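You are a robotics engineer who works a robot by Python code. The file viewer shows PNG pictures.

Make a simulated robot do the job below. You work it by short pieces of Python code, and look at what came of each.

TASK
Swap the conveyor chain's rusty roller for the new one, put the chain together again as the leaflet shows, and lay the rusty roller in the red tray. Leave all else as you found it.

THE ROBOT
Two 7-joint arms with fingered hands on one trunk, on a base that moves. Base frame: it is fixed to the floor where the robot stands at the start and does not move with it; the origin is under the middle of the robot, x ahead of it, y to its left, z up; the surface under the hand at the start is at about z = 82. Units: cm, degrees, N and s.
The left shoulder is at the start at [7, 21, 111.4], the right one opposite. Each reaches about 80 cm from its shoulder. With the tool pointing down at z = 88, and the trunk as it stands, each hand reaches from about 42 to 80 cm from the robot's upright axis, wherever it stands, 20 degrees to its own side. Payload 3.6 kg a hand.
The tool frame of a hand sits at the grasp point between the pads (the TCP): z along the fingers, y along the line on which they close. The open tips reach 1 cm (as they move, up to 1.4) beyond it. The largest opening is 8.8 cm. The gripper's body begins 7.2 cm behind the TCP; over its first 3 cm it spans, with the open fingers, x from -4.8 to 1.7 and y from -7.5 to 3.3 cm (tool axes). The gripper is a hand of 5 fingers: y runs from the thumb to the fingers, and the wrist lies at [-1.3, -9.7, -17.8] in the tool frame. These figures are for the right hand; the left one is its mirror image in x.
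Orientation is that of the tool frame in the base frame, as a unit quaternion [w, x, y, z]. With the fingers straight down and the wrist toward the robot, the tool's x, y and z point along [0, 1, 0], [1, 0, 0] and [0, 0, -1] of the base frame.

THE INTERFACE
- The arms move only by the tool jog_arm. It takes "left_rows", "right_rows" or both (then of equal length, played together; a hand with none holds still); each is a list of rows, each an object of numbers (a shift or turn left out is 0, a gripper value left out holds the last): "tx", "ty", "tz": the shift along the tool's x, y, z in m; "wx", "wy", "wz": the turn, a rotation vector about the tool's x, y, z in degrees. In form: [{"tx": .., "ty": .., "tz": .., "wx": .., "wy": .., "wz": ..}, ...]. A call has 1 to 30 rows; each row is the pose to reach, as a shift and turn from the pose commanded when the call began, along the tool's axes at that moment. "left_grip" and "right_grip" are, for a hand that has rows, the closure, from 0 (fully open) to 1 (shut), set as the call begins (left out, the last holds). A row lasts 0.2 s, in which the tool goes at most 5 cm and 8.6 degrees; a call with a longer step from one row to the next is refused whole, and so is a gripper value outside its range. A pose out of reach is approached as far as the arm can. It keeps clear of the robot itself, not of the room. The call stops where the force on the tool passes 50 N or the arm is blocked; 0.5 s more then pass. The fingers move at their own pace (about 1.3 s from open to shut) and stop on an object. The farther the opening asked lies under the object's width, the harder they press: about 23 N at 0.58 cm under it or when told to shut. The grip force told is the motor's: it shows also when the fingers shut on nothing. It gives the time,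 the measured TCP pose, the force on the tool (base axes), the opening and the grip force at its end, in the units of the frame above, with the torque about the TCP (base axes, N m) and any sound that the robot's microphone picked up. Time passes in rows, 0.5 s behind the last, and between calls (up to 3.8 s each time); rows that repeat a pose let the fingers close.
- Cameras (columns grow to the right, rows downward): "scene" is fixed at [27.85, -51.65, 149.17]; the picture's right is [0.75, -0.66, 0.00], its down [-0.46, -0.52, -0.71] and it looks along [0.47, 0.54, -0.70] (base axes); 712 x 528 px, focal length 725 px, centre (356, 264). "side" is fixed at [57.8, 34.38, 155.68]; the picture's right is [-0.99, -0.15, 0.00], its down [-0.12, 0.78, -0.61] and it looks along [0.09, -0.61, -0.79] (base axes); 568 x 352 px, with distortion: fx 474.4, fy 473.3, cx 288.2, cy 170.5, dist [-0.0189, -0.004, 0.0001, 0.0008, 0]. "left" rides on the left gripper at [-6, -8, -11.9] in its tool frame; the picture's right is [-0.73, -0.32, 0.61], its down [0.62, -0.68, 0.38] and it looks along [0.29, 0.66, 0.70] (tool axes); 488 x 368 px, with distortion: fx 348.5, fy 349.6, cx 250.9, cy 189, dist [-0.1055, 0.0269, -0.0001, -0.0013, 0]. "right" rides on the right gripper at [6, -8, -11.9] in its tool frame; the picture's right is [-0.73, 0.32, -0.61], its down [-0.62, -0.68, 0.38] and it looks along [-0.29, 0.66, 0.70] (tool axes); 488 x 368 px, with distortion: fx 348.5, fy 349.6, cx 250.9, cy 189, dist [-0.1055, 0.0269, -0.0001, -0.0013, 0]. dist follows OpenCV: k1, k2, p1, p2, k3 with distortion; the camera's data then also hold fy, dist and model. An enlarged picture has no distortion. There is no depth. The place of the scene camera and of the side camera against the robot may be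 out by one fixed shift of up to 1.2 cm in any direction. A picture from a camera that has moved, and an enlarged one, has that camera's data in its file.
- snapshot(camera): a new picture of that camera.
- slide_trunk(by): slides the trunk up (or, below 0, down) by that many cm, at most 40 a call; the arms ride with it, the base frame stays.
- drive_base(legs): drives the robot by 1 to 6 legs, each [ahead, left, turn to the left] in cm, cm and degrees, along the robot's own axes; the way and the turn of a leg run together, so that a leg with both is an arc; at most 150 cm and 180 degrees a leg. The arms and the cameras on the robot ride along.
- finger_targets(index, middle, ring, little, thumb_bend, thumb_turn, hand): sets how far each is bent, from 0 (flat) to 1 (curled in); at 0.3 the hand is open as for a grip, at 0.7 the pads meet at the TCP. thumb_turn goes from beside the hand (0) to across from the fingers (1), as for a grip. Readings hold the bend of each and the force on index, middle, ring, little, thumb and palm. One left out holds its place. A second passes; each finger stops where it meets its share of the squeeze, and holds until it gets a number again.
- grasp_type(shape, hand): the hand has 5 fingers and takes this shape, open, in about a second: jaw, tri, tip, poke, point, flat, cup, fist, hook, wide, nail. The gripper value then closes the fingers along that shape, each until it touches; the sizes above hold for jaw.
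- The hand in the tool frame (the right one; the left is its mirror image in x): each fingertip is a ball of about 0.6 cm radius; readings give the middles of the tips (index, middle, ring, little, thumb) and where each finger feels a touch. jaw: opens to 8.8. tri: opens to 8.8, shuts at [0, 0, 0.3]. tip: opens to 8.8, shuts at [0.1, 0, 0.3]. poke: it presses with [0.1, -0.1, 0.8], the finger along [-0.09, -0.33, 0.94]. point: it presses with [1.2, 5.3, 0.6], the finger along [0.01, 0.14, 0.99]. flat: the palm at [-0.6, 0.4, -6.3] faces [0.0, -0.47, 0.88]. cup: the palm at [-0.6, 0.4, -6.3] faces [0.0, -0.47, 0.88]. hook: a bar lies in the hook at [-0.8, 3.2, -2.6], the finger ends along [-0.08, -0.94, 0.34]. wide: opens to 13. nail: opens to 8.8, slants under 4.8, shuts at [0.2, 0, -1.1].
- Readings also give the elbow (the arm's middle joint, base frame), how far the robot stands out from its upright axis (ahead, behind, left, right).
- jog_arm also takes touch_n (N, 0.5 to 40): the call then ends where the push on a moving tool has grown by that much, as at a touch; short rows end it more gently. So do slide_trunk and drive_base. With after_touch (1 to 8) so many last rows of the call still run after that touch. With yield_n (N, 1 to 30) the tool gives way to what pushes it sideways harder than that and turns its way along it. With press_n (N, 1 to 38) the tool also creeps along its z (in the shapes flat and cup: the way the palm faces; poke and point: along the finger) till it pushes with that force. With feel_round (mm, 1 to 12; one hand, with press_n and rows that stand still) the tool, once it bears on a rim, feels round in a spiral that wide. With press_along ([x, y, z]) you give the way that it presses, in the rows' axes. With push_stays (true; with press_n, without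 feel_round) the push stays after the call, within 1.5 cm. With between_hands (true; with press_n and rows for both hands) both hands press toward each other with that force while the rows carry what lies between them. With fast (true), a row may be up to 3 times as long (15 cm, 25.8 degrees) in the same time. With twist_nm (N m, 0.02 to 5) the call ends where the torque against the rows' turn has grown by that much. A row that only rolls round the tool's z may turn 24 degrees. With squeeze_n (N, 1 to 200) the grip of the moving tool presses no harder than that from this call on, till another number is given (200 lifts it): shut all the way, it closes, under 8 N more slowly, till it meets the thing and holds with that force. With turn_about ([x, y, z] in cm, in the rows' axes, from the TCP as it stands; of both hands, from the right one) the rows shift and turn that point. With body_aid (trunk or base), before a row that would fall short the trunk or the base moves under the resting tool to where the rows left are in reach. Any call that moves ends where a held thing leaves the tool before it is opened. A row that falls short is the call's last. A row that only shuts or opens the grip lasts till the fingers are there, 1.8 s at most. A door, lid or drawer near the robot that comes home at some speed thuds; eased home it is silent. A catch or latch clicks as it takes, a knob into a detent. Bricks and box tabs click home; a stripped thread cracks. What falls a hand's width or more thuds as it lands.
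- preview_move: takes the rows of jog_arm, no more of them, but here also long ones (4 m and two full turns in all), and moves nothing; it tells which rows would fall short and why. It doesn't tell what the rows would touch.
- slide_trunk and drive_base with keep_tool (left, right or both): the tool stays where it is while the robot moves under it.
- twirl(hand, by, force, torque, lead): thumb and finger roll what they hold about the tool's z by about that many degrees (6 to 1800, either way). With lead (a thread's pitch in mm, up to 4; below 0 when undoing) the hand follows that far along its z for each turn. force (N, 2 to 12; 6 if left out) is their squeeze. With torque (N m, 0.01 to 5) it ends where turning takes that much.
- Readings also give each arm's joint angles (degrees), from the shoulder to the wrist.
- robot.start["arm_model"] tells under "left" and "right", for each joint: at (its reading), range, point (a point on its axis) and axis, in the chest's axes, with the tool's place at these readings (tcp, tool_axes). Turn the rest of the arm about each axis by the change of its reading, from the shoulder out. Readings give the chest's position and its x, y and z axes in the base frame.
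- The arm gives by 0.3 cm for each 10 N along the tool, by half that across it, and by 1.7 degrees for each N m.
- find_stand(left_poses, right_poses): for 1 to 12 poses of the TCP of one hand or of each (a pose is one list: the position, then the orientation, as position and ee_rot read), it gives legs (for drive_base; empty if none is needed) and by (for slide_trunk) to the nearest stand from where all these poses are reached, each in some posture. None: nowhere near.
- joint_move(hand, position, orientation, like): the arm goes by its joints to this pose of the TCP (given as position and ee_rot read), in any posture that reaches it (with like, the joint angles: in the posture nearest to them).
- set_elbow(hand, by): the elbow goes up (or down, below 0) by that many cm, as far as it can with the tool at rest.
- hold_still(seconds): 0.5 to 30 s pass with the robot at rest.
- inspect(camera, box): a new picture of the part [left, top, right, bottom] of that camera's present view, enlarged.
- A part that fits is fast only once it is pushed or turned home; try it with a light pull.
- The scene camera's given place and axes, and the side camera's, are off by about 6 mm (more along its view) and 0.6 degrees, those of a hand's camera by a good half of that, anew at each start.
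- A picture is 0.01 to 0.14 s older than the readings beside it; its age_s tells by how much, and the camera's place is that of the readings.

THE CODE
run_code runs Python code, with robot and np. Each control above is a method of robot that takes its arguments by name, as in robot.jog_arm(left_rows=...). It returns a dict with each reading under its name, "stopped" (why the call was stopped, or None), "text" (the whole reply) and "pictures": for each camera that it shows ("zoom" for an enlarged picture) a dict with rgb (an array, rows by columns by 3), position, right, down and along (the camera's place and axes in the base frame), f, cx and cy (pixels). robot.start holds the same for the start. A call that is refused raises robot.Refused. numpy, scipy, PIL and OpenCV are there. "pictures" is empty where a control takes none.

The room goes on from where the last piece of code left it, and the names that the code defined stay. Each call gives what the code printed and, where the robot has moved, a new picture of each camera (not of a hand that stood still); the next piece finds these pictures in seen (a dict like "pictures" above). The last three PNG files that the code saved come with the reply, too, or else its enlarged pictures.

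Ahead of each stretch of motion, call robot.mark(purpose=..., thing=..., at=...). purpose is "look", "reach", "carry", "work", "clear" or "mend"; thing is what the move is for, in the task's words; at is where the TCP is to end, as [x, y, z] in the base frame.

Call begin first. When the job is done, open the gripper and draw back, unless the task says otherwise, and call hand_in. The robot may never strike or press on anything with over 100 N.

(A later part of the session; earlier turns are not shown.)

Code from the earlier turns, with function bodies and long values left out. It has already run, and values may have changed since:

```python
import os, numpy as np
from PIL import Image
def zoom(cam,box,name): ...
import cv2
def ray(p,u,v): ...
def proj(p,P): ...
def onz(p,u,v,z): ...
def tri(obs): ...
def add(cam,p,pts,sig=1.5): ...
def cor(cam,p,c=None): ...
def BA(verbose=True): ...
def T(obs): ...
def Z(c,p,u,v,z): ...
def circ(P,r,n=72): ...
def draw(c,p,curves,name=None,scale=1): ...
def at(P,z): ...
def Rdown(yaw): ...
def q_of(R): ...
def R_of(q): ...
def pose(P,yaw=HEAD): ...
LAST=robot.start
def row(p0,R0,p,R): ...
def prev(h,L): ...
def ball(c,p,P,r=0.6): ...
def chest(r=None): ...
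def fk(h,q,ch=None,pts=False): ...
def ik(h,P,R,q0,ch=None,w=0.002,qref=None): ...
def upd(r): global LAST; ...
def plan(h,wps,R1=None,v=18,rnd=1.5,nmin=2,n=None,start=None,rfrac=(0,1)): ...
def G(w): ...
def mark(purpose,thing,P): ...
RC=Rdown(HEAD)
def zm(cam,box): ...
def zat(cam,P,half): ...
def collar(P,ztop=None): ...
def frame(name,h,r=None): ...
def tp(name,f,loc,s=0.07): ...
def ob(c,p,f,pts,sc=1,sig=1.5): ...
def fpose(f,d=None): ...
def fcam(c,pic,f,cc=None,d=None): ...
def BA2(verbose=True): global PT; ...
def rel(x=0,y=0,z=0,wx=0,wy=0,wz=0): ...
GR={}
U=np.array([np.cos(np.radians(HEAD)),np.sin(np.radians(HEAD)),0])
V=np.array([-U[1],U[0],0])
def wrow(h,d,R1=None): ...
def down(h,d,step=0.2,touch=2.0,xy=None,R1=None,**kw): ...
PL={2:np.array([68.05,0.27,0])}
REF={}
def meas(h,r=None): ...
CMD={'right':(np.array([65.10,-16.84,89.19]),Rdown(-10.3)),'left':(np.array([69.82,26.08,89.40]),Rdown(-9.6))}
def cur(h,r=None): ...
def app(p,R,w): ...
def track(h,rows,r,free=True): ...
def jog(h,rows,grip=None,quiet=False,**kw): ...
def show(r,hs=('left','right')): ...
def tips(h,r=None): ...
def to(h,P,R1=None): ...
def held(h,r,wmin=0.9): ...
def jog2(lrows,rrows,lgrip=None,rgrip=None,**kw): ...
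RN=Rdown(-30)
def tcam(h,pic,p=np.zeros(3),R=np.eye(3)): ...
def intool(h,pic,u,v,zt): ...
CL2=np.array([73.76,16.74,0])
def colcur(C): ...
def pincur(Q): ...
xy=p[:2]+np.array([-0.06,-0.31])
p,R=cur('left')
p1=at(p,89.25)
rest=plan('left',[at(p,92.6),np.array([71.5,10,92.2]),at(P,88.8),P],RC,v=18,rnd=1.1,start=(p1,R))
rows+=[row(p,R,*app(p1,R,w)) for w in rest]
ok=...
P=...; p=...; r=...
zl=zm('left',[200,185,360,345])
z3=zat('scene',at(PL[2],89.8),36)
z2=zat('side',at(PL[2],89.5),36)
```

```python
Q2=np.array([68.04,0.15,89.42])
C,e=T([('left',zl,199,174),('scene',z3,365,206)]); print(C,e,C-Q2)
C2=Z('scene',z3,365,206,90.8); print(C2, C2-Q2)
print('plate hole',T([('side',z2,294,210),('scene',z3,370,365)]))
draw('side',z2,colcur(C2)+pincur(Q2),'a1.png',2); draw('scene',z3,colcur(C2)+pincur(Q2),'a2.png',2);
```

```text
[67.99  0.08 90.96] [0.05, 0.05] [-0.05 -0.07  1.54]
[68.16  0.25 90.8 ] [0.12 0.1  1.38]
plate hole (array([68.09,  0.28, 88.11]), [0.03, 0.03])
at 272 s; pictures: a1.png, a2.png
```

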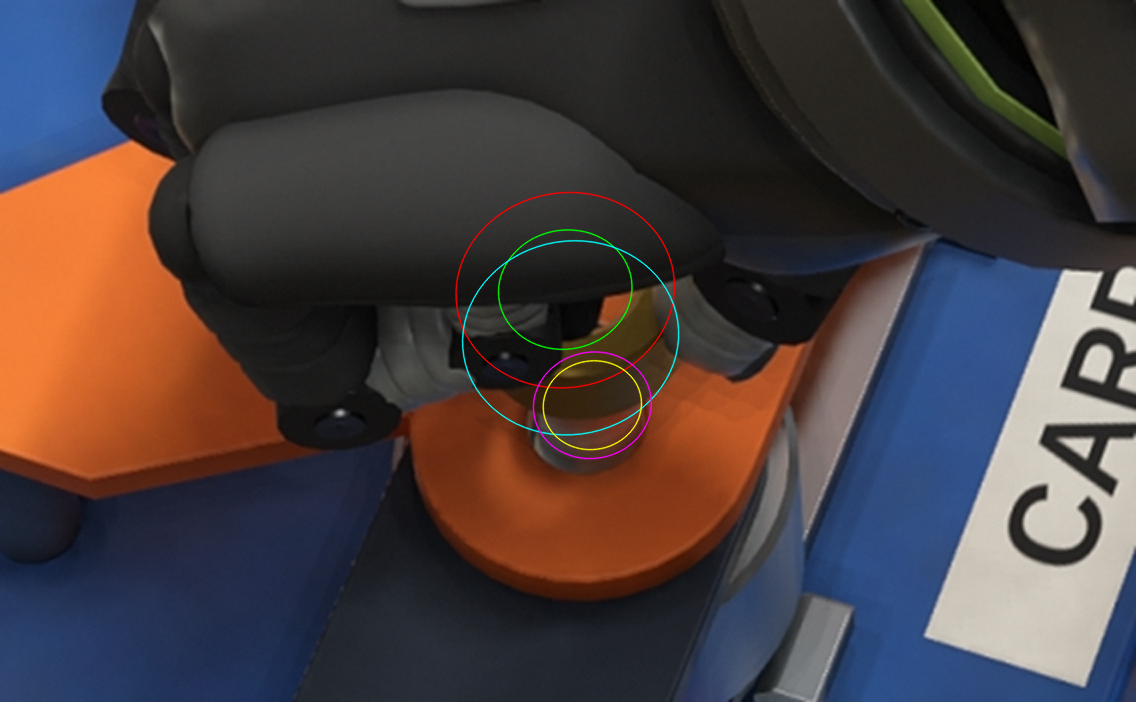

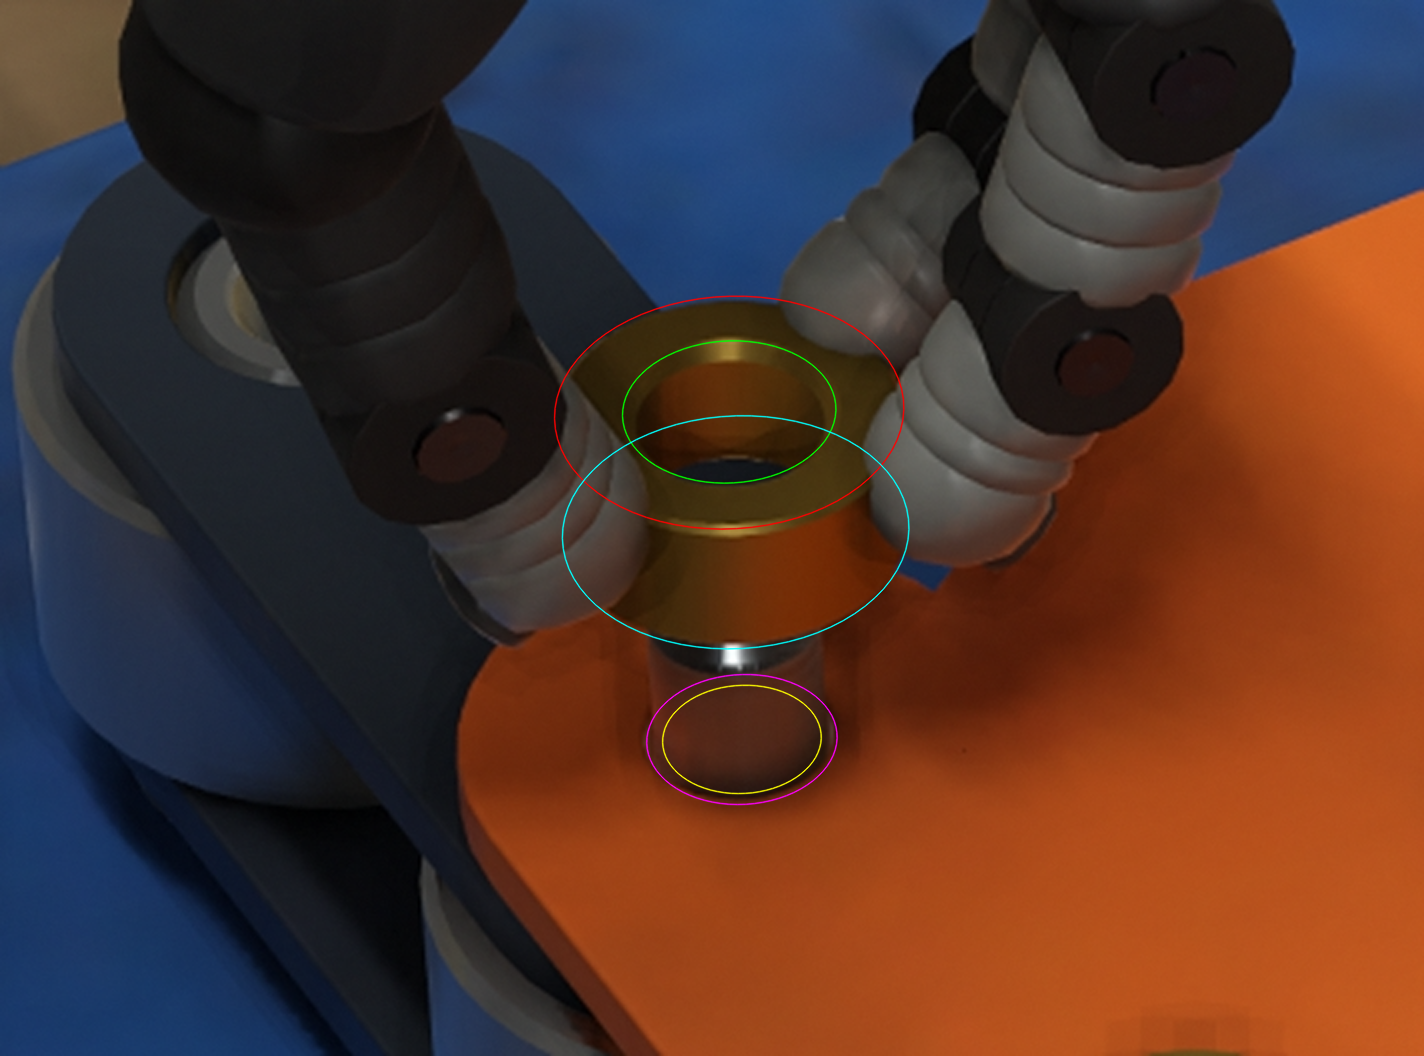

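```python
r=down('left',1.38,step=0.2,touch=4)
if r['stopped'] is None:
    mark('work','snap collar on pin 2',at(PL[2],89.1))
    r=down('left',0.95,step=0.12,touch=14)
    print(r.get('heard'))
zl=zm('left',[200,185,360,345]); z3=zat('scene',at(PL[2],89.8),36)
```

```text
t 274.0 stopped None
left p [68.18 -0.   89.51] yaw -10.07 zax [ 0.16 -0.01] | cmd [68.11  0.03 89.49] yaw -10.04 | F [-0.2, 0.3, -0.1] M [0.0, -0.02, -0.02] w 1.26 gf 11.7
   tips [[-0.7, 1.11, 0.29], [0.78, 1.38, 0.43], [0.03, -1.35, 0.16]] ff [5.6, 6.0, 0.0, 0.0, 10.5, 0.0] q [81.7, 10.2, -83.8, 60.6, 54.5, -62.2, 46.4]
   > left_touch: [[-0.46, 0.78, 0.29], [0.52, 1.02, 0.29], -, -, [0.07, -1.03, 0.14]]
t 276.0 stopped None
left p [68.2   0.02 89.  ] yaw -10.14 zax [ 0.32 -0.03] | cmd [68.11  0.03 88.54] yaw -10.04 | F [0.2, 1.4, 11.1] M [0.05, -0.02, -0.02] w 1.35 gf 12.4
   tips [[-0.79, 0.97, 0.3], [0.76, 1.24, 0.3], [0.11, -1.35, 0.2]] ff [5.8, 7.4, 0.1, 0.0, 13.7, 0.0] q [81.0, 9.9, -83.8, 59.8, 54.0, -61.5, 46.3]
   > left_touch: [[-0.52, 0.76, 0.31], [0.6, 0.98, 0.3], -, -, [0.08, -1.1, 0.28]]
   > heard: snap
snap
at 276 s; pictures: scene, left, side, 412_zoom.png, 413_zoom.png
```

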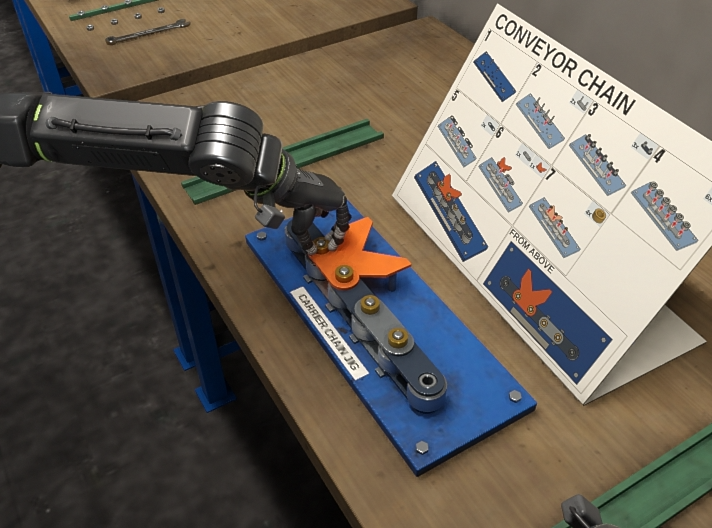

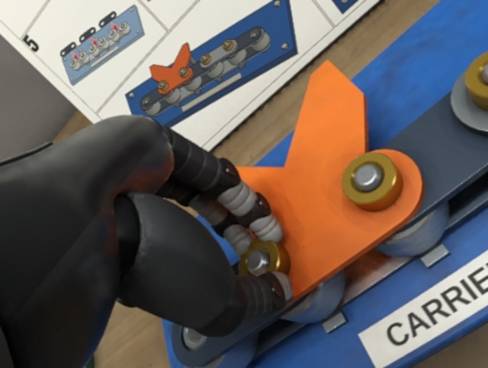

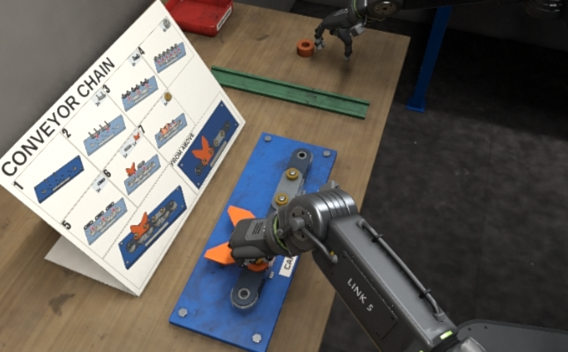

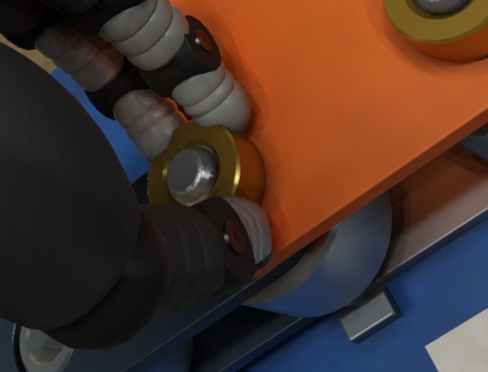

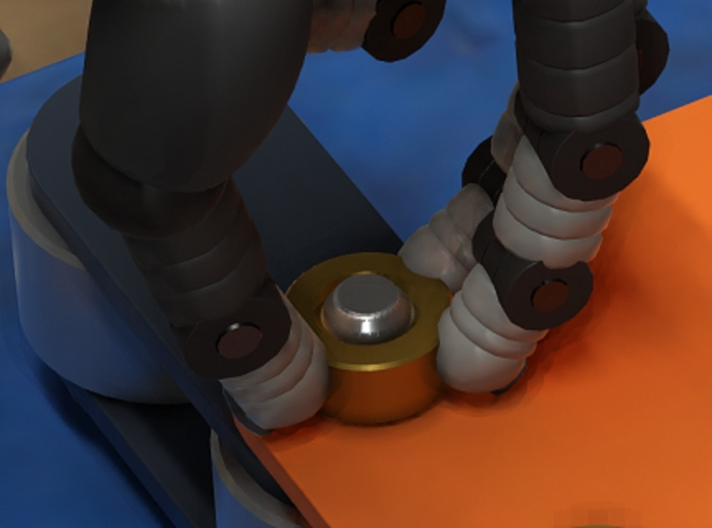

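```python
print(type(REF['tray1']), [type(x) for x in REF['tray1']])
p1=REF['tray1'][0]; p2=REF['tray2'][0]
for pp in (p1,p2): print(pp['position'],pp['along'],pp['f'],pp['rgb'].shape)
Image.fromarray(np.hstack([cv2.resize(x['rgb'],None,fx=1.6,fy=1.6,interpolation=cv2.INTER_CUBIC) for x in (p1,p2)])).save('a1.png')
zt=zm('side',[150,0,250,62]); Image.fromarray(cv2.resize(zt['rgb'],None,fx=2,fy=2,interpolation=cv2.INTER_CUBIC)).save('a2.png')
zb=zm('side',[380,0,568,130]); im=(255*(zb['rgb']/255.)**0.5).astype(np.uint8); Image.fromarray(cv2.resize(im,None,fx=2,fy=2,interpolation=cv2.INTER_CUBIC)).save('a3.png')
print(robot.start['text'][:3000])
```

```text
<class 'tuple'> [<class 'dict'>, <class 'dict'>]
[ 53.14 -35.33  96.31] [ 0.6  -0.4  -0.69] 797.0 (372, 488, 3)
[ 57.15 -45.16  95.98] [ 0.42 -0.58 -0.7 ] 1135.2 (372, 488, 3)
time: 0.0
left_position: [52.27, 9.39, 107.14]
left_ee_rot: [-0.002, 0.707, 0.707, 0.0]
left_contact_force: [0.2, -0.4, -0.1]
left_moment: [-0.04, 0.0, 0.01]
left_gripper_width: 8.76
left_grasp_force: 0.1
left_shape: jaw
left_bend: [0.3, 0.3, 0.3, 0.3, 0.3, 0.97]
left_finger forces: [0.0, 0.0, 0.1, 0.0, 0.0, 0.1]
left_fingertips: [[-0.54, 4.87, 0.25], [0.92, 5.02, 0.28], [2.31, 4.93, 0.0], [3.57, 4.81, -1.57], [-0.02, -5.0, 0.16]]
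left_joint angles: [116.4, 37.7, -96.3, 109.8, 77.5, -80.9, 73.6]
left_elbow: [30.49, 37.57, 122.81]
right_position: [45.92, -33.36, 106.56]
right_ee_rot: [-0.001, 0.707, 0.707, 0.0]
right_contact_force: [0.4, 0.2, -0.1]
right_moment: [0.01, 0.01, 0.02]
right_gripper_width: 8.74
right_grasp_force: 0.1
right_shape: jaw
right_bend: [0.3, 0.3, 0.3, 0.3, 0.3, 0.97]
right_finger forces: [0.0, 0.0, 0.1, 0.0, 0.0, 0.0]
right_fingertips: [[0.52, 4.87, 0.18], [-0.88, 5.01, 0.36], [-2.31, 5.1, 0.02], [-3.65, 4.82, -1.58], [-0.06, -5.0, 0.07]]
right_joint angles: [0.1, 119.2, 9.4, 121.3, 96.2, -52.3, 41.2]
right_elbow: [9.96, -47.38, 126.55]
trunk travel left (down, up): [-65.0, 29.0]
robot x, y, heading: [-0.24, -0.07, -0.1]
stands out: [58.6, 26.7, 43.8, 55.5]
chest position: [0.25, -0.11, 111.38]
chest axes: [[1.0, 0.0, -0.0023], [0.0, 1.0, 0.0007], [0.0023, -0.0007, 1.0]]
at 276 s; pictures: a1.png, a2.png, a3.png
```

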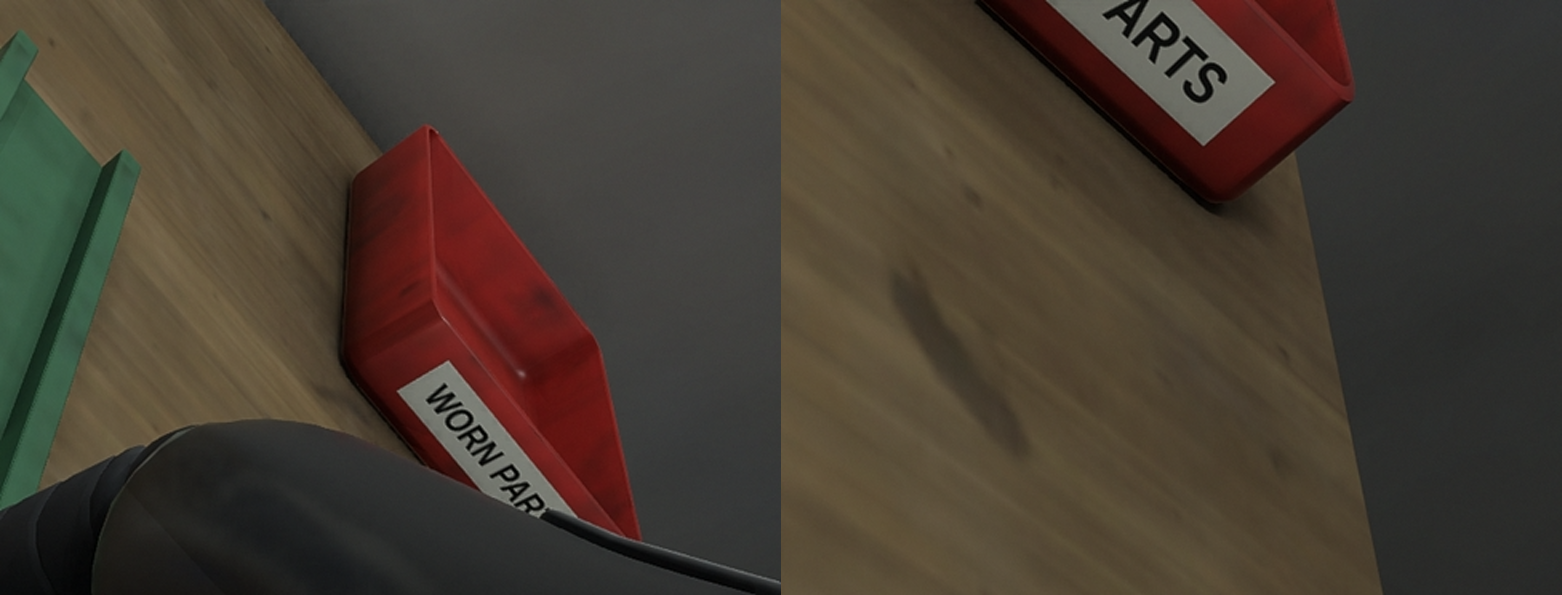

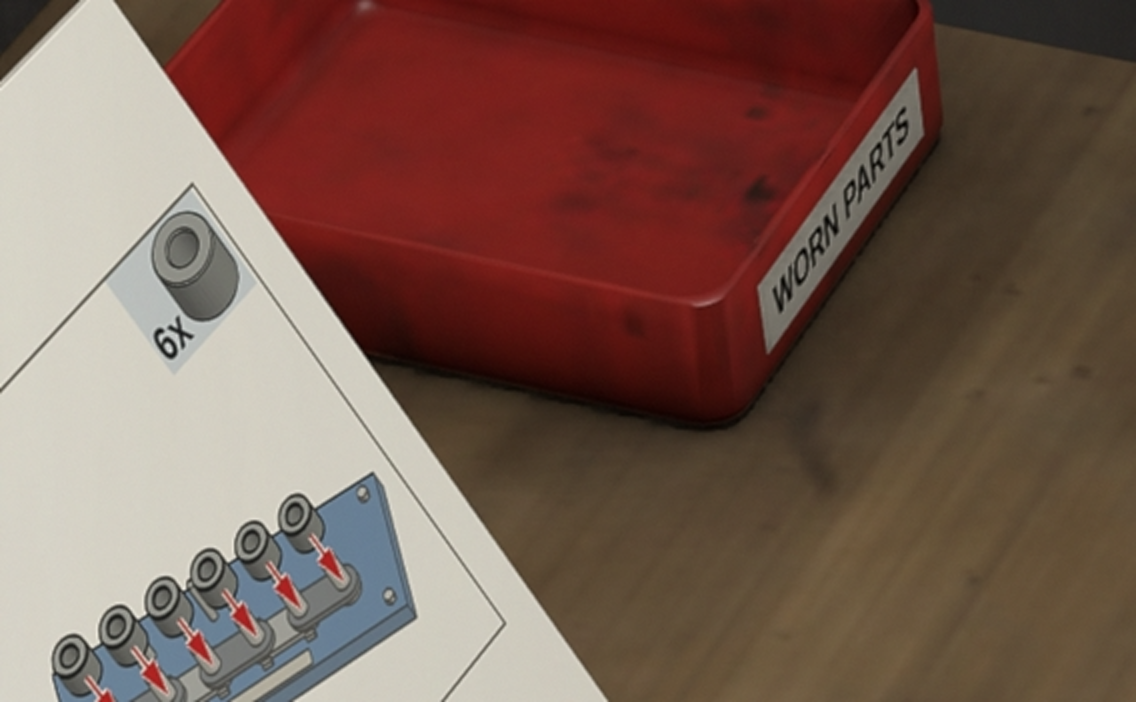

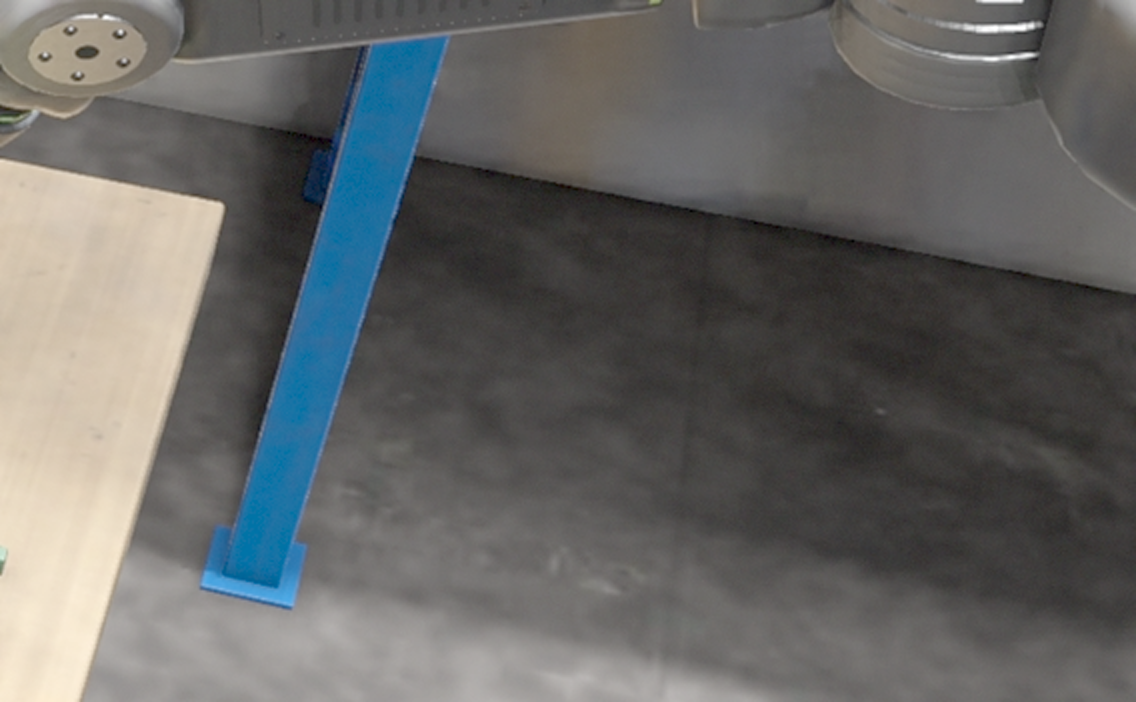

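```python
FL,e1=T([('right',p1,273,190.6),('side',zt,355,152.5)]); FR,e2=T([('right',p2,357,59.4),('side',zt,465,2.5)])
print(FL,e1,FR,e2)
zr_=(FL[2]+FR[2])/2
BL=Z('right',p1,268.8,79.4,FL[2]); BR=Z('right',p1,373.8,213.8,FL[2]); print(BL,BR)
print('bottom FL',T([('right',p1,342/1.6,358/1.6),('side',zt,725/2,428/2)]))
print('bottom BL',Z('right',p1,351/1.6,180/1.6,82.2), 'inner BR floor', T([('right',p1,521/1.6,377/1.6),('side',zt,365/2,8/2)]))
UV=lambda P:np.round([P[0]*U[0]+P[1]*U[1],P[0]*V[0]+P[1]*V[1],P[2]],1)
for n,P in dict(FL=FL,FR=FR,BL=BL,BR=BR).items(): print(n,UV(P))
ps=robot.start['pictures']['scene']
print('left front leg foot',UV(Z('scene',seen['scene'],213,403,0)),UV(Z('scene',seen['scene'],185,362,0)), 'table corner',UV(np.array([63.4,51.9,82])),UV(np.array([42.3,-69,82])))
print(robot.start['arm_model']['right'])
```

```text
[ 91.26 -61.46  85.69] [0.05, 0.05] [ 89.   -73.51  85.78] [0.04, 0.04]
[105.77 -64.01  85.69] [103.97 -76.19  85.69]
bottom FL (array([ 91.28, -61.29,  82.54]), [0.09, 0.09])
bottom BL [106.54 -64.25  82.2 ] inner BR floor (array([103.84, -75.77,  82.74]), [0.08, 0.08])
FL [100.6 -44.6  85.7]
FR [100.4 -56.9  85.8]
BL [115.3 -44.6  85.7]
BR [115.6 -56.9  85.7]
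left front leg foot [59.7 61.5  0. ] [58.6 77.2  0. ] table corner [53.4 62.1 82. ] [ 53.7 -60.6  82. ]
{'at': [0.14, 119.22, 9.37, 121.27, 96.15, -52.25, 41.21], 'range': [[-66.0, 170.0], [-23.0, 147.0], [-147.0, 147.0], [2.0, 144.0], [-164.0, 164.0], [-81.0, 81.0], [-172.0, 172.0]], 'point': [[6.74, -14.15, 0.04], [6.74, -20.95, 0.05], [6.72, -28.98, 4.54], [9.54, -47.48, 15.47], [18.89, -44.67, 15.71], [35.6, -34.36, 13.17], [38.93, -34.36, 8.79]], 'axis': [[0.0, -1.0, 0.0007], [-1.0, 0.0, -0.0048], [-0.0023, -0.8724, 0.4888], [-0.1669, 0.4823, 0.86], [0.844, 0.5208, -0.1283], [0.5247, -0.752, 0.3989], [0.6047, -0.0006, -0.7965]], 'slides': [False, False, False, False, False, False, False], 'tcp': [45.35, -33.11, -4.58], 'tool_axes': [[0.0, 1.0, -0.0007], [1.0, 0.0, 0.0036], [0.0036, -0.0007, -1.0]]}
at 276 s; pictures: none, as the robot has not moved
```

```python
XY=lambda u,v,z: np.array([u*U[0]+v*V[0],u*U[1]+v*V[1],z])
cp,cR=chest(); print(cp)
qR=np.array(LAST['right_joint angles']); qL=np.array(LAST['left_joint angles'])
TR=XY(106.6,-50.3,84.5); RO=np.array([68.0,-59.5,83.9]); print(TR)
for B in ([27,-25],[28,-26],[29,-27],[30,-27]):
    ch=(cp+np.array([B[0],B[1],0]),cR); print('base',B,UV(np.array([B[0],B[1],0])))
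    for nm,P,yw in (('now',cur('right')[0],-30),('roller',RO,-25),('tray',TR,-18),('tray hi',TR+[0,0,6],-18)):
        q,e=ik('right',P,Rdown(yw),qR,ch); print('  ',nm,np.round(q),round(e,2))
for P,yw in (([36,30,98],15),([38,28,97],10),([40,26,97],0),([34,33,97],25)):
    q,e=ik('left',np.array(P,float),Rdown(yw),qL); print(P,yw,np.round(q),round(e,2),UV(np.array(P)+[28.5,-26.5,0]))
print(robot.find_stand(right_poses=[pose(RO,-25),pose(TR,-18),pose(TR+[0,0,6],-18)])['text'])
```

```text
[  0.19  -0.23 112.07]
[ 96.21 -68.1   84.5 ]
base [27, -25] [ 30.9 -19.9   0. ]
   now [ 114.   78. -136.  144.   40.  -80.  104.] 3.74
   roller [  87.   85. -111.  134.   34.  -69.   90.] 0.0
   tray [  85.   43. -105.   47.   81.  -41.   32.] 0.0
   tray hi [  92.   45. -104.   51.   81.  -48.   31.] 0.0
base [28, -26] [ 32.1 -20.7   0. ]
   now [ 123.   72. -147.  144.   42.  -78.  111.] 4.76
   roller [  87.   85. -111.  137.   33.  -71.   92.] 0.0
   tray [  87.   45. -107.   54.   77.  -42.   38.] 0.0
   tray hi [  94.   48. -106.   57.   78.  -48.   37.] 0.0
base [29, -27] [ 33.3 -21.5   0. ]
   now [ 122.   67. -147.  144.   43.  -78.  115.] 5.73
   roller [  86.   85. -111.  139.   31.  -73.   94.] 0.0
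   tray [  88.   48. -108.   60.   73.  -43.   44.] 0.0
   tray hi [  95.   50. -107.   63.   75.  -49.   41.] 0.0
base [30, -27] [ 34.2 -21.4   0. ]
   now [ 122.   68. -147.  144.   43.  -78.  114.] 6.56
   roller [  86.   86. -112.  141.   30.  -73.   94.] 0.0
   tray [  89.   50. -108.   64.   71.  -43.   46.] 0.0
   tray hi [  95.   52. -107.   67.   73.  -50.   43.] 0.0
[36, 30, 98] 15 [ 18.  93.  -8. 144.  68. -81.  70.] 2.39 [62.9 14.7 98. ]
[38, 28, 97] 10 [ 98.  86. -90. 144.  63. -81.  70.] 1.33 [65.2 13.1 97. ]
[40, 26, 97] 0 [ 85.  83. -78. 143.  63. -76.  63.] 0.0 [67.5 11.4 97. ]
[34, 33, 97] 25 [ 54.  98. -47. 144.  66. -81.  75.] 3.29 [60.4 17.3 97. ]
legs: [[52.5, -7.5, 0.0]]
by: 0.0
at 276 s; pictures: scene, side
```

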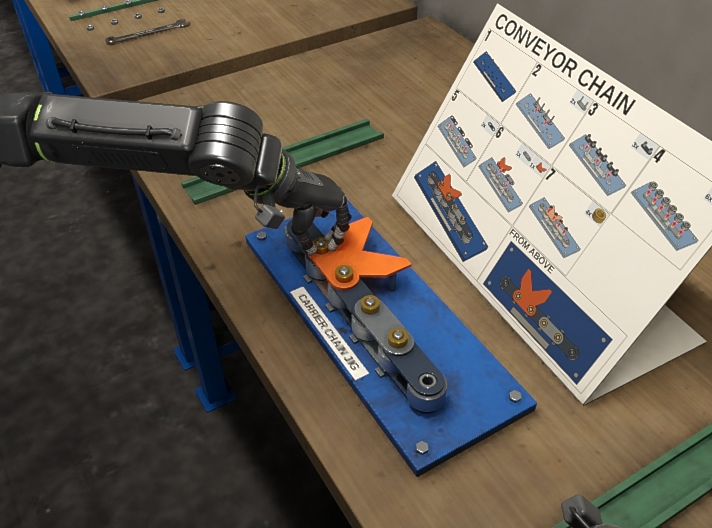

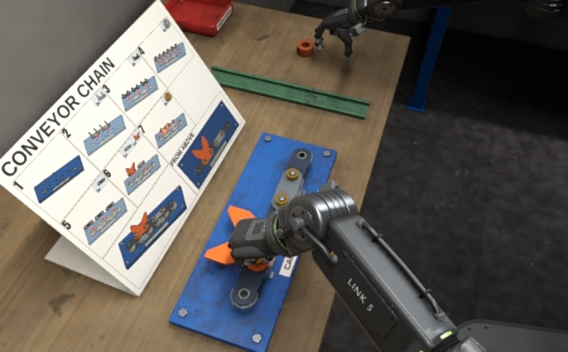

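```python
p,R=cur('left')
P=np.array([41,35,98.0]); RL=Rdown(12)
q,e=ik('left',P,RL,qL); print(np.round(q),e)
p1=at(p,89.6)
rows=[to('left',at(p,89.0)),to('left',at(p,89.25)),to('left',p1)]
rest=plan('left',[at(p,94.5),np.array([58,14,97.5]),P],RL,v=24,rnd=1.8,start=(p1,R),rfrac=(0.15,1))
rows+=[row(p,R,*app(p1,R,w)) for w in rest]
pv=robot.preview_move(left_rows=rows); print(len(rows), pv['text'][:500])
```

```text
[ 87.  93. -79. 136.  65. -74.  57.] 0.0013470176640620404
19 every row is in reach
left fingertips at the last pose, as now bent (base frame): [[42.1, 34.5, 97.6], [42.1, 35.9, 97.6], [40.1, 37.0, 103.4], [39.8, 37.9, 103.8], [39.6, 34.8, 97.7]]
at 276 s; pictures: scene, side
```

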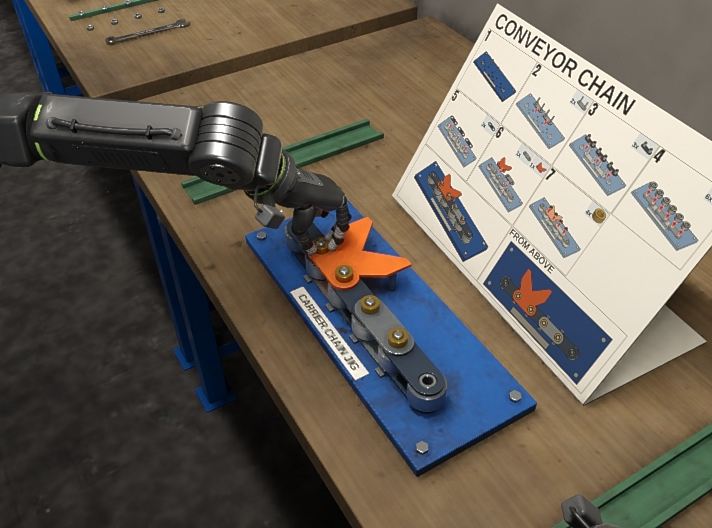

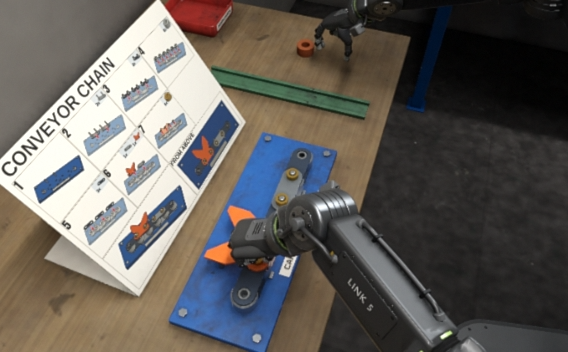

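```python
mark('clear','snap collar on pin 2',P)
r=jog('left',rows,grip=0.0,squeeze_n=200)
print(r.get('heard'))
REF['chain_done']={k:robot.snapshot(camera=k)['pictures'][k] for k in ('scene','side')}
za=zm('scene',[270,200,470,420]); zb=zm('scene',[475,225,625,390]); zc=zm('side',[190,140,350,315])
```

```text
t 281.0 stopped None
left p [40.95 34.87 97.88] yaw 11.93 zax [ 0.09 -0.07] | cmd [40.99 34.98 97.98] yaw 11.99 | F [-0.6, -1.4, 0.2] M [-0.01, -0.01, 0.01] w 8.27 gf 0.2
   tips [[-0.7, 4.94, 0.32], [0.68, 5.01, 0.25], [0.02, -4.98, 0.15]] ff [0.0, 0.0, 0.0, 0.1, 0.0, 0.1] q [100.9, 93.6, -92.0, 136.5, 65.2, -75.5, 57.5]
None
at 281 s; pictures: scene, left, side, 424_zoom.png, 425_zoom.png, 426_zoom.png
```

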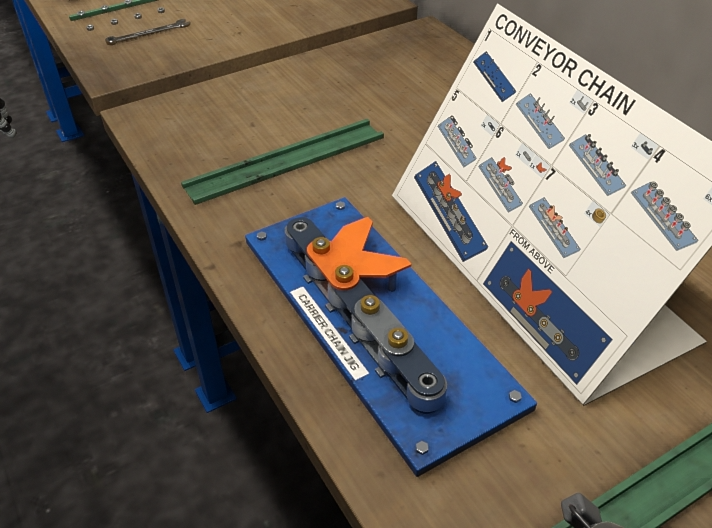

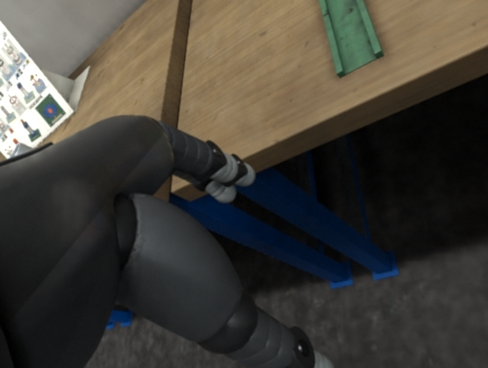

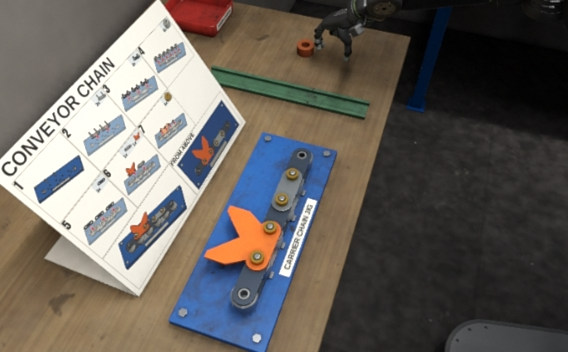

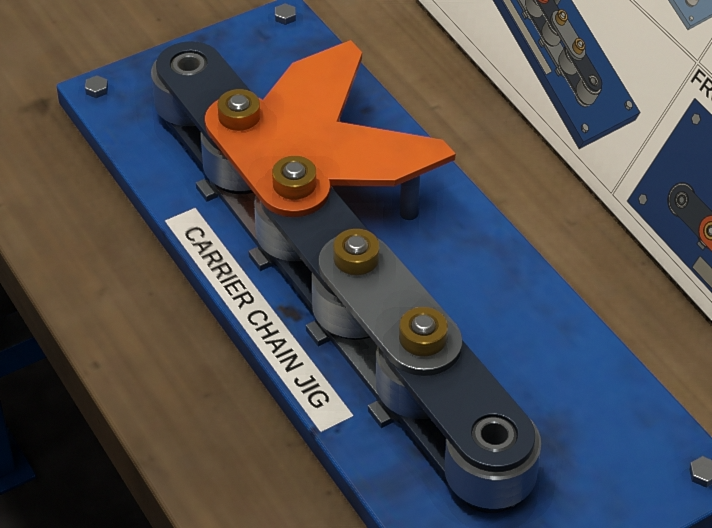

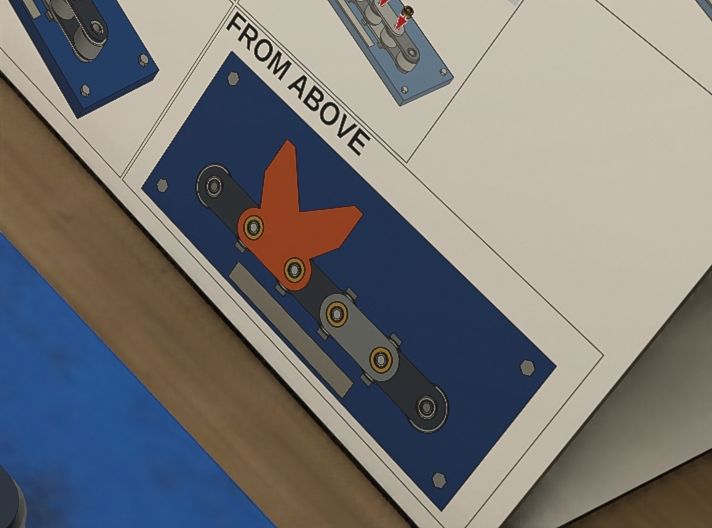

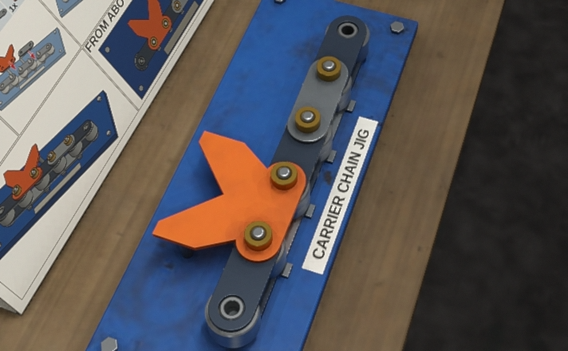

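```python
zs=zm('side',[270,10,370,72]); zr=zm('right',[190,110,330,240])
A=Z('side',zs,202,195,84.65); print(A)
def rolcur(C): return [circ(C,2.02),circ(C,1.0),circ(C-[0,0,2.4],2.02)]
RO=A+np.array([0.06,0.16,-0.1])
draw('side',zs,rolcur(A),'a1.png',2); draw('right',zr,rolcur(RO),'a2.png',2)
print(meas('right')[0], RO-meas('right')[0], LAST['robot x, y, heading'])
```

```text
[ 67.92 -59.4   84.65]
[ 60.95 -54.38  87.08] [ 7.03 -4.86 -2.53] [-0.24, -0.07, -0.1]
at 281 s; pictures: a1.png, a2.png
```

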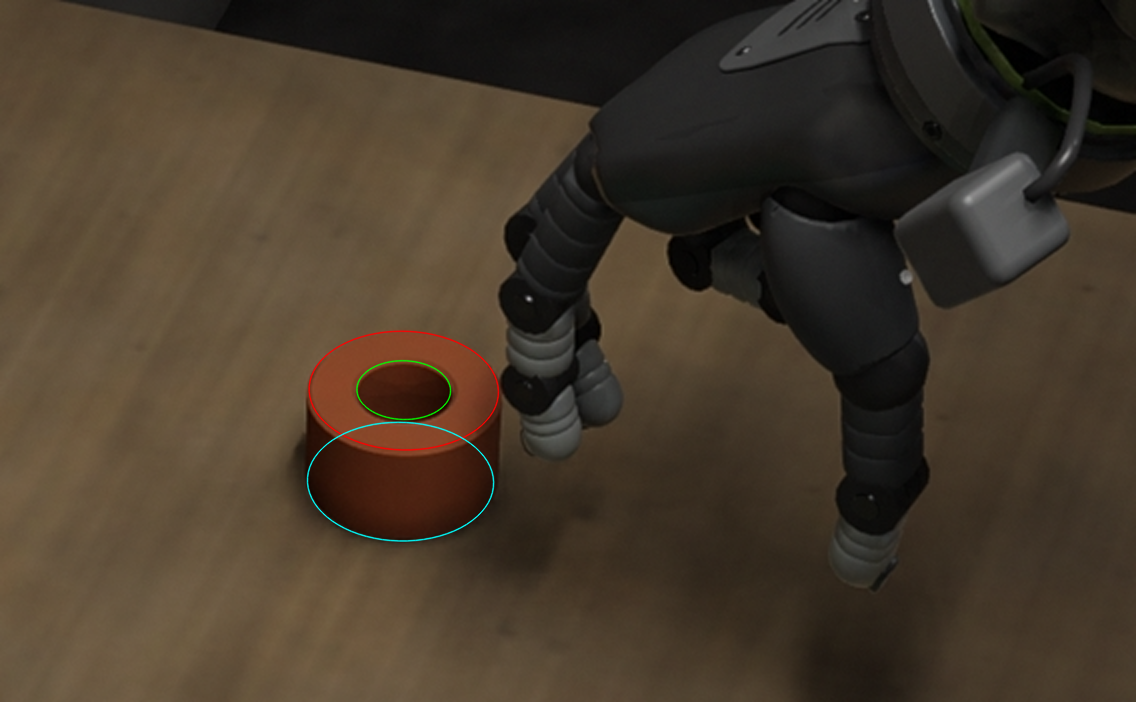

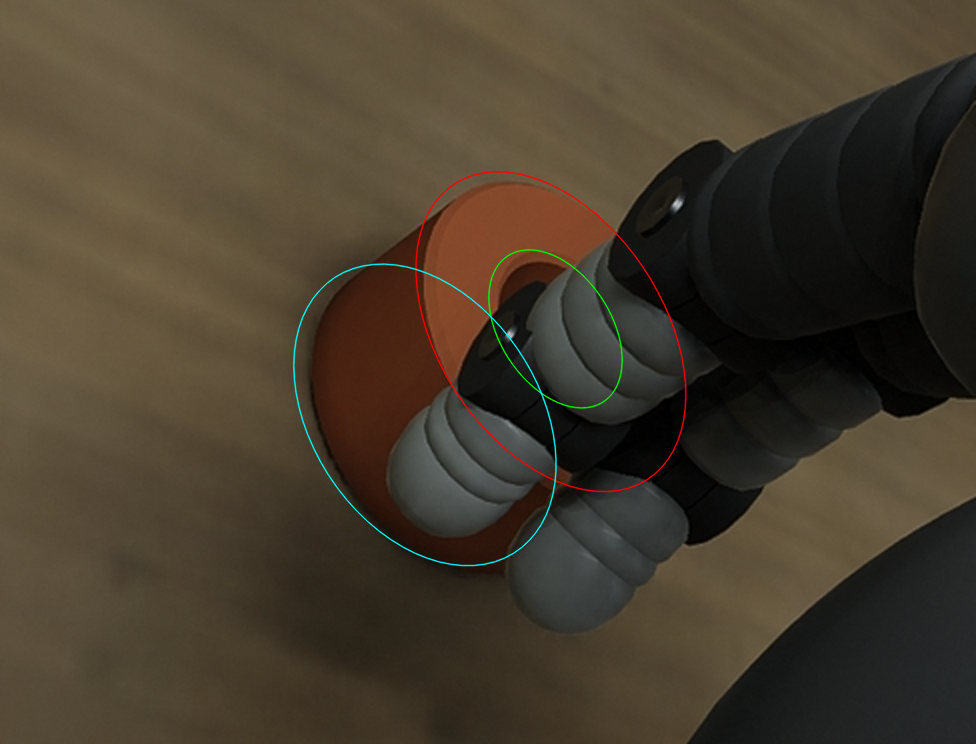

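```python
RO=np.array([67.9,-59.38,83.9])
mark('reach','rusty roller',RO)
d=RO-meas('right')[0]
r=upd(robot.drive_base(legs=[[round(float(d[0]),1),round(float(d[1]),1),0]]))
for h in ('left','right'): CMD[h]=meas(h,r)
show(r); print(r['robot x, y, heading'])
zs=zm('side',[270,10,370,72]); zr=zm('right',[100,170,320,345])
```

```text
t 282.9 stopped None
left p [48.05 29.75 98.01] yaw 11.86 zax [0. 0.] | cmd [48.05 29.75 98.01] yaw 11.86 | F [0.6, -0.5, 0.1] M [-0.01, -0.01, 0.0] w 8.27 gf 0.1
   tips [[-0.7, 4.94, 0.32], [0.68, 5.01, 0.25], [0.02, -4.98, 0.15]] ff [0.1, 0.0, 0.1, 0.0, 0.0, 0.0] q [100.9, 93.5, -92.0, 136.5, 65.2, -75.5, 57.6]
right p [ 67.85 -59.63  87.08] yaw -30.00 zax [-0.16  0.04] | cmd [ 67.85 -59.63  87.08] yaw -30.00 | F [0.3, -0.6, -0.4] M [0.05, 0.03, 0.02] w 5.98 gf 0.0
   tips [[0.73, 3.5, 0.33], [-0.68, 3.47, 0.45], [0.01, -3.67, 0.32]] ff [0.0, 0.0, 0.1, 0.0, 0.0, 0.1] q [90.1, 62.9, -105.3, 62.2, 73.5, -45.6, 40.6]
[6.8, -4.81, -0.1]
at 283 s; pictures: scene, right, left, side, 431_zoom.png, 432_zoom.png
```

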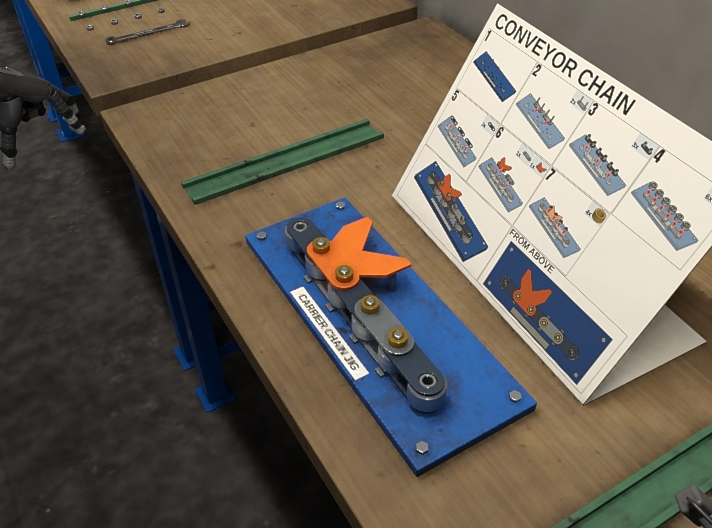

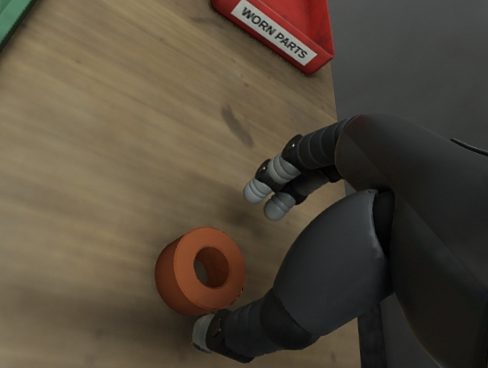

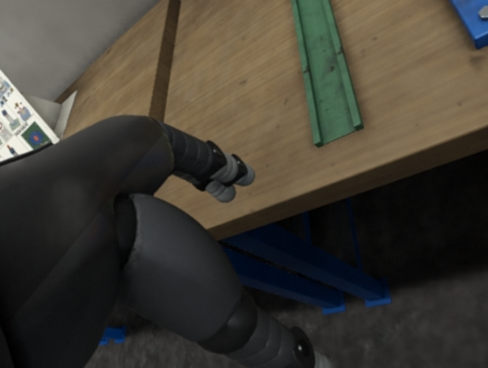

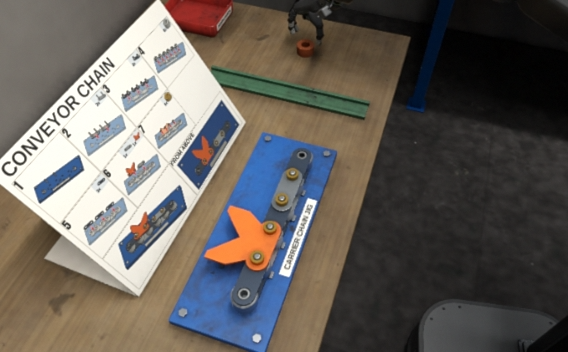

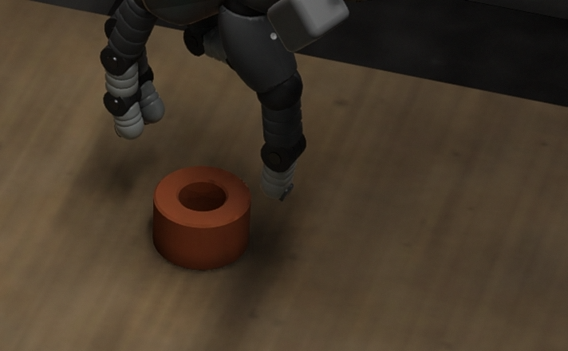

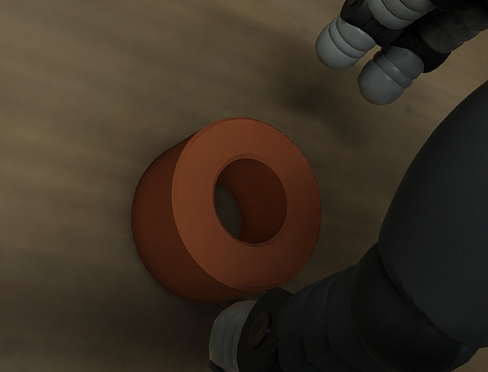

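```python
A=Z('right',zr,250,201,84.55); print(A, intool('right',zr,250,201,87.08-84.55))
P=at((A+RO)/2,83.95); print(P)
if np.linalg.norm((A-RO)[:2])<0.6:
    p,R=cur('right')
    r=jog('right',plan('right',[at(P,86.2),P],RN,n=5,rnd=0.4))
    if r['stopped'] is None and np.linalg.norm(r['right_contact_force'])<3:
        r=jog('right',[rel()]*4,grip=1.0,squeeze_n=13)
        ok=held('right',r,3.0); print('held',ok)
        if ok:
            GR['r_pick2']=cur('right')
            mark('carry','rusty roller to the red tray',TR)
            r=jog('right',plan('right',[at(cur('right')[0],90.5)],RN,v=14))
zr=zm('right',[100,170,320,345]); zb=zm('side',[400,250,568,352])
```

```text
[ 67.99 -59.5   84.55] [ 0.19 -0.03  2.53]
[ 67.95 -59.44  83.95]
t 285.0 stopped None
right p [ 67.96 -59.45  83.95] yaw -30.10 zax [-0.06  0.1 ] | cmd [ 67.95 -59.44  83.95] yaw -30.01 | F [-0.2, 0.1, 0.2] M [0.01, -0.03, 0.03] w 5.98 gf 0.2
   tips [[0.73, 3.5, 0.33], [-0.68, 3.47, 0.45], [0.01, -3.67, 0.32]] ff [0.0, 0.0, 0.1, 0.1, 0.0, 0.0] q [85.8, 61.2, -105.2, 59.9, 73.0, -41.7, 42.0]
t 287.1 stopped None
right p [ 67.99 -59.45  83.92] yaw -30.10 zax [-0.06  0.1 ] | cmd [ 67.95 -59.44  83.95] yaw -30.03 | F [0.0, -0.6, 0.0] M [-0.02, 0.02, -0.01] w 3.41 gf 9.4
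   tips [[0.7, 2.18, 0.29], [-0.64, 2.28, 0.26], [-0.12, -2.64, 0.27]] ff [4.0, 4.8, 0.0, 0.0, 8.1, 0.0] q [85.7, 61.2, -105.2, 59.8, 73.0, -41.7, 41.9]
   > left_mean force: [-0.25, -0.02, -0.11]
   > right_mean force: [0.25, -0.05, 0.07]
   > right_touch: [[0.61, 1.79, 0.39], [-0.73, 1.76, 0.32], -, -, [-0.02, -2.23, 0.39]]
held True
t 288.4 stopped None
right p [ 67.94 -59.42  90.37] yaw -30.00 zax [-0.06  0.1 ] | cmd [ 67.95 -59.44  90.48] yaw -30.00 | F [0.4, 0.4, -1.6] M [-0.04, -0.01, 0.0] w 3.25 gf 12.8
   tips [[0.75, 2.14, 0.3], [-0.6, 2.11, 0.4], [-0.12, -2.64, 0.27]] ff [5.5, 6.6, 0.0, 0.1, 11.5, 0.0] q [92.4, 64.0, -101.7, 64.0, 72.6, -50.8, 39.0]
   > right_touch: [[0.65, 1.83, 0.35], [-0.57, 1.75, 0.35], -, -, [-0.1, -2.22, 0.29]]
at 288 s; pictures: scene, right, side, 437_zoom.png, 438_zoom.png
```

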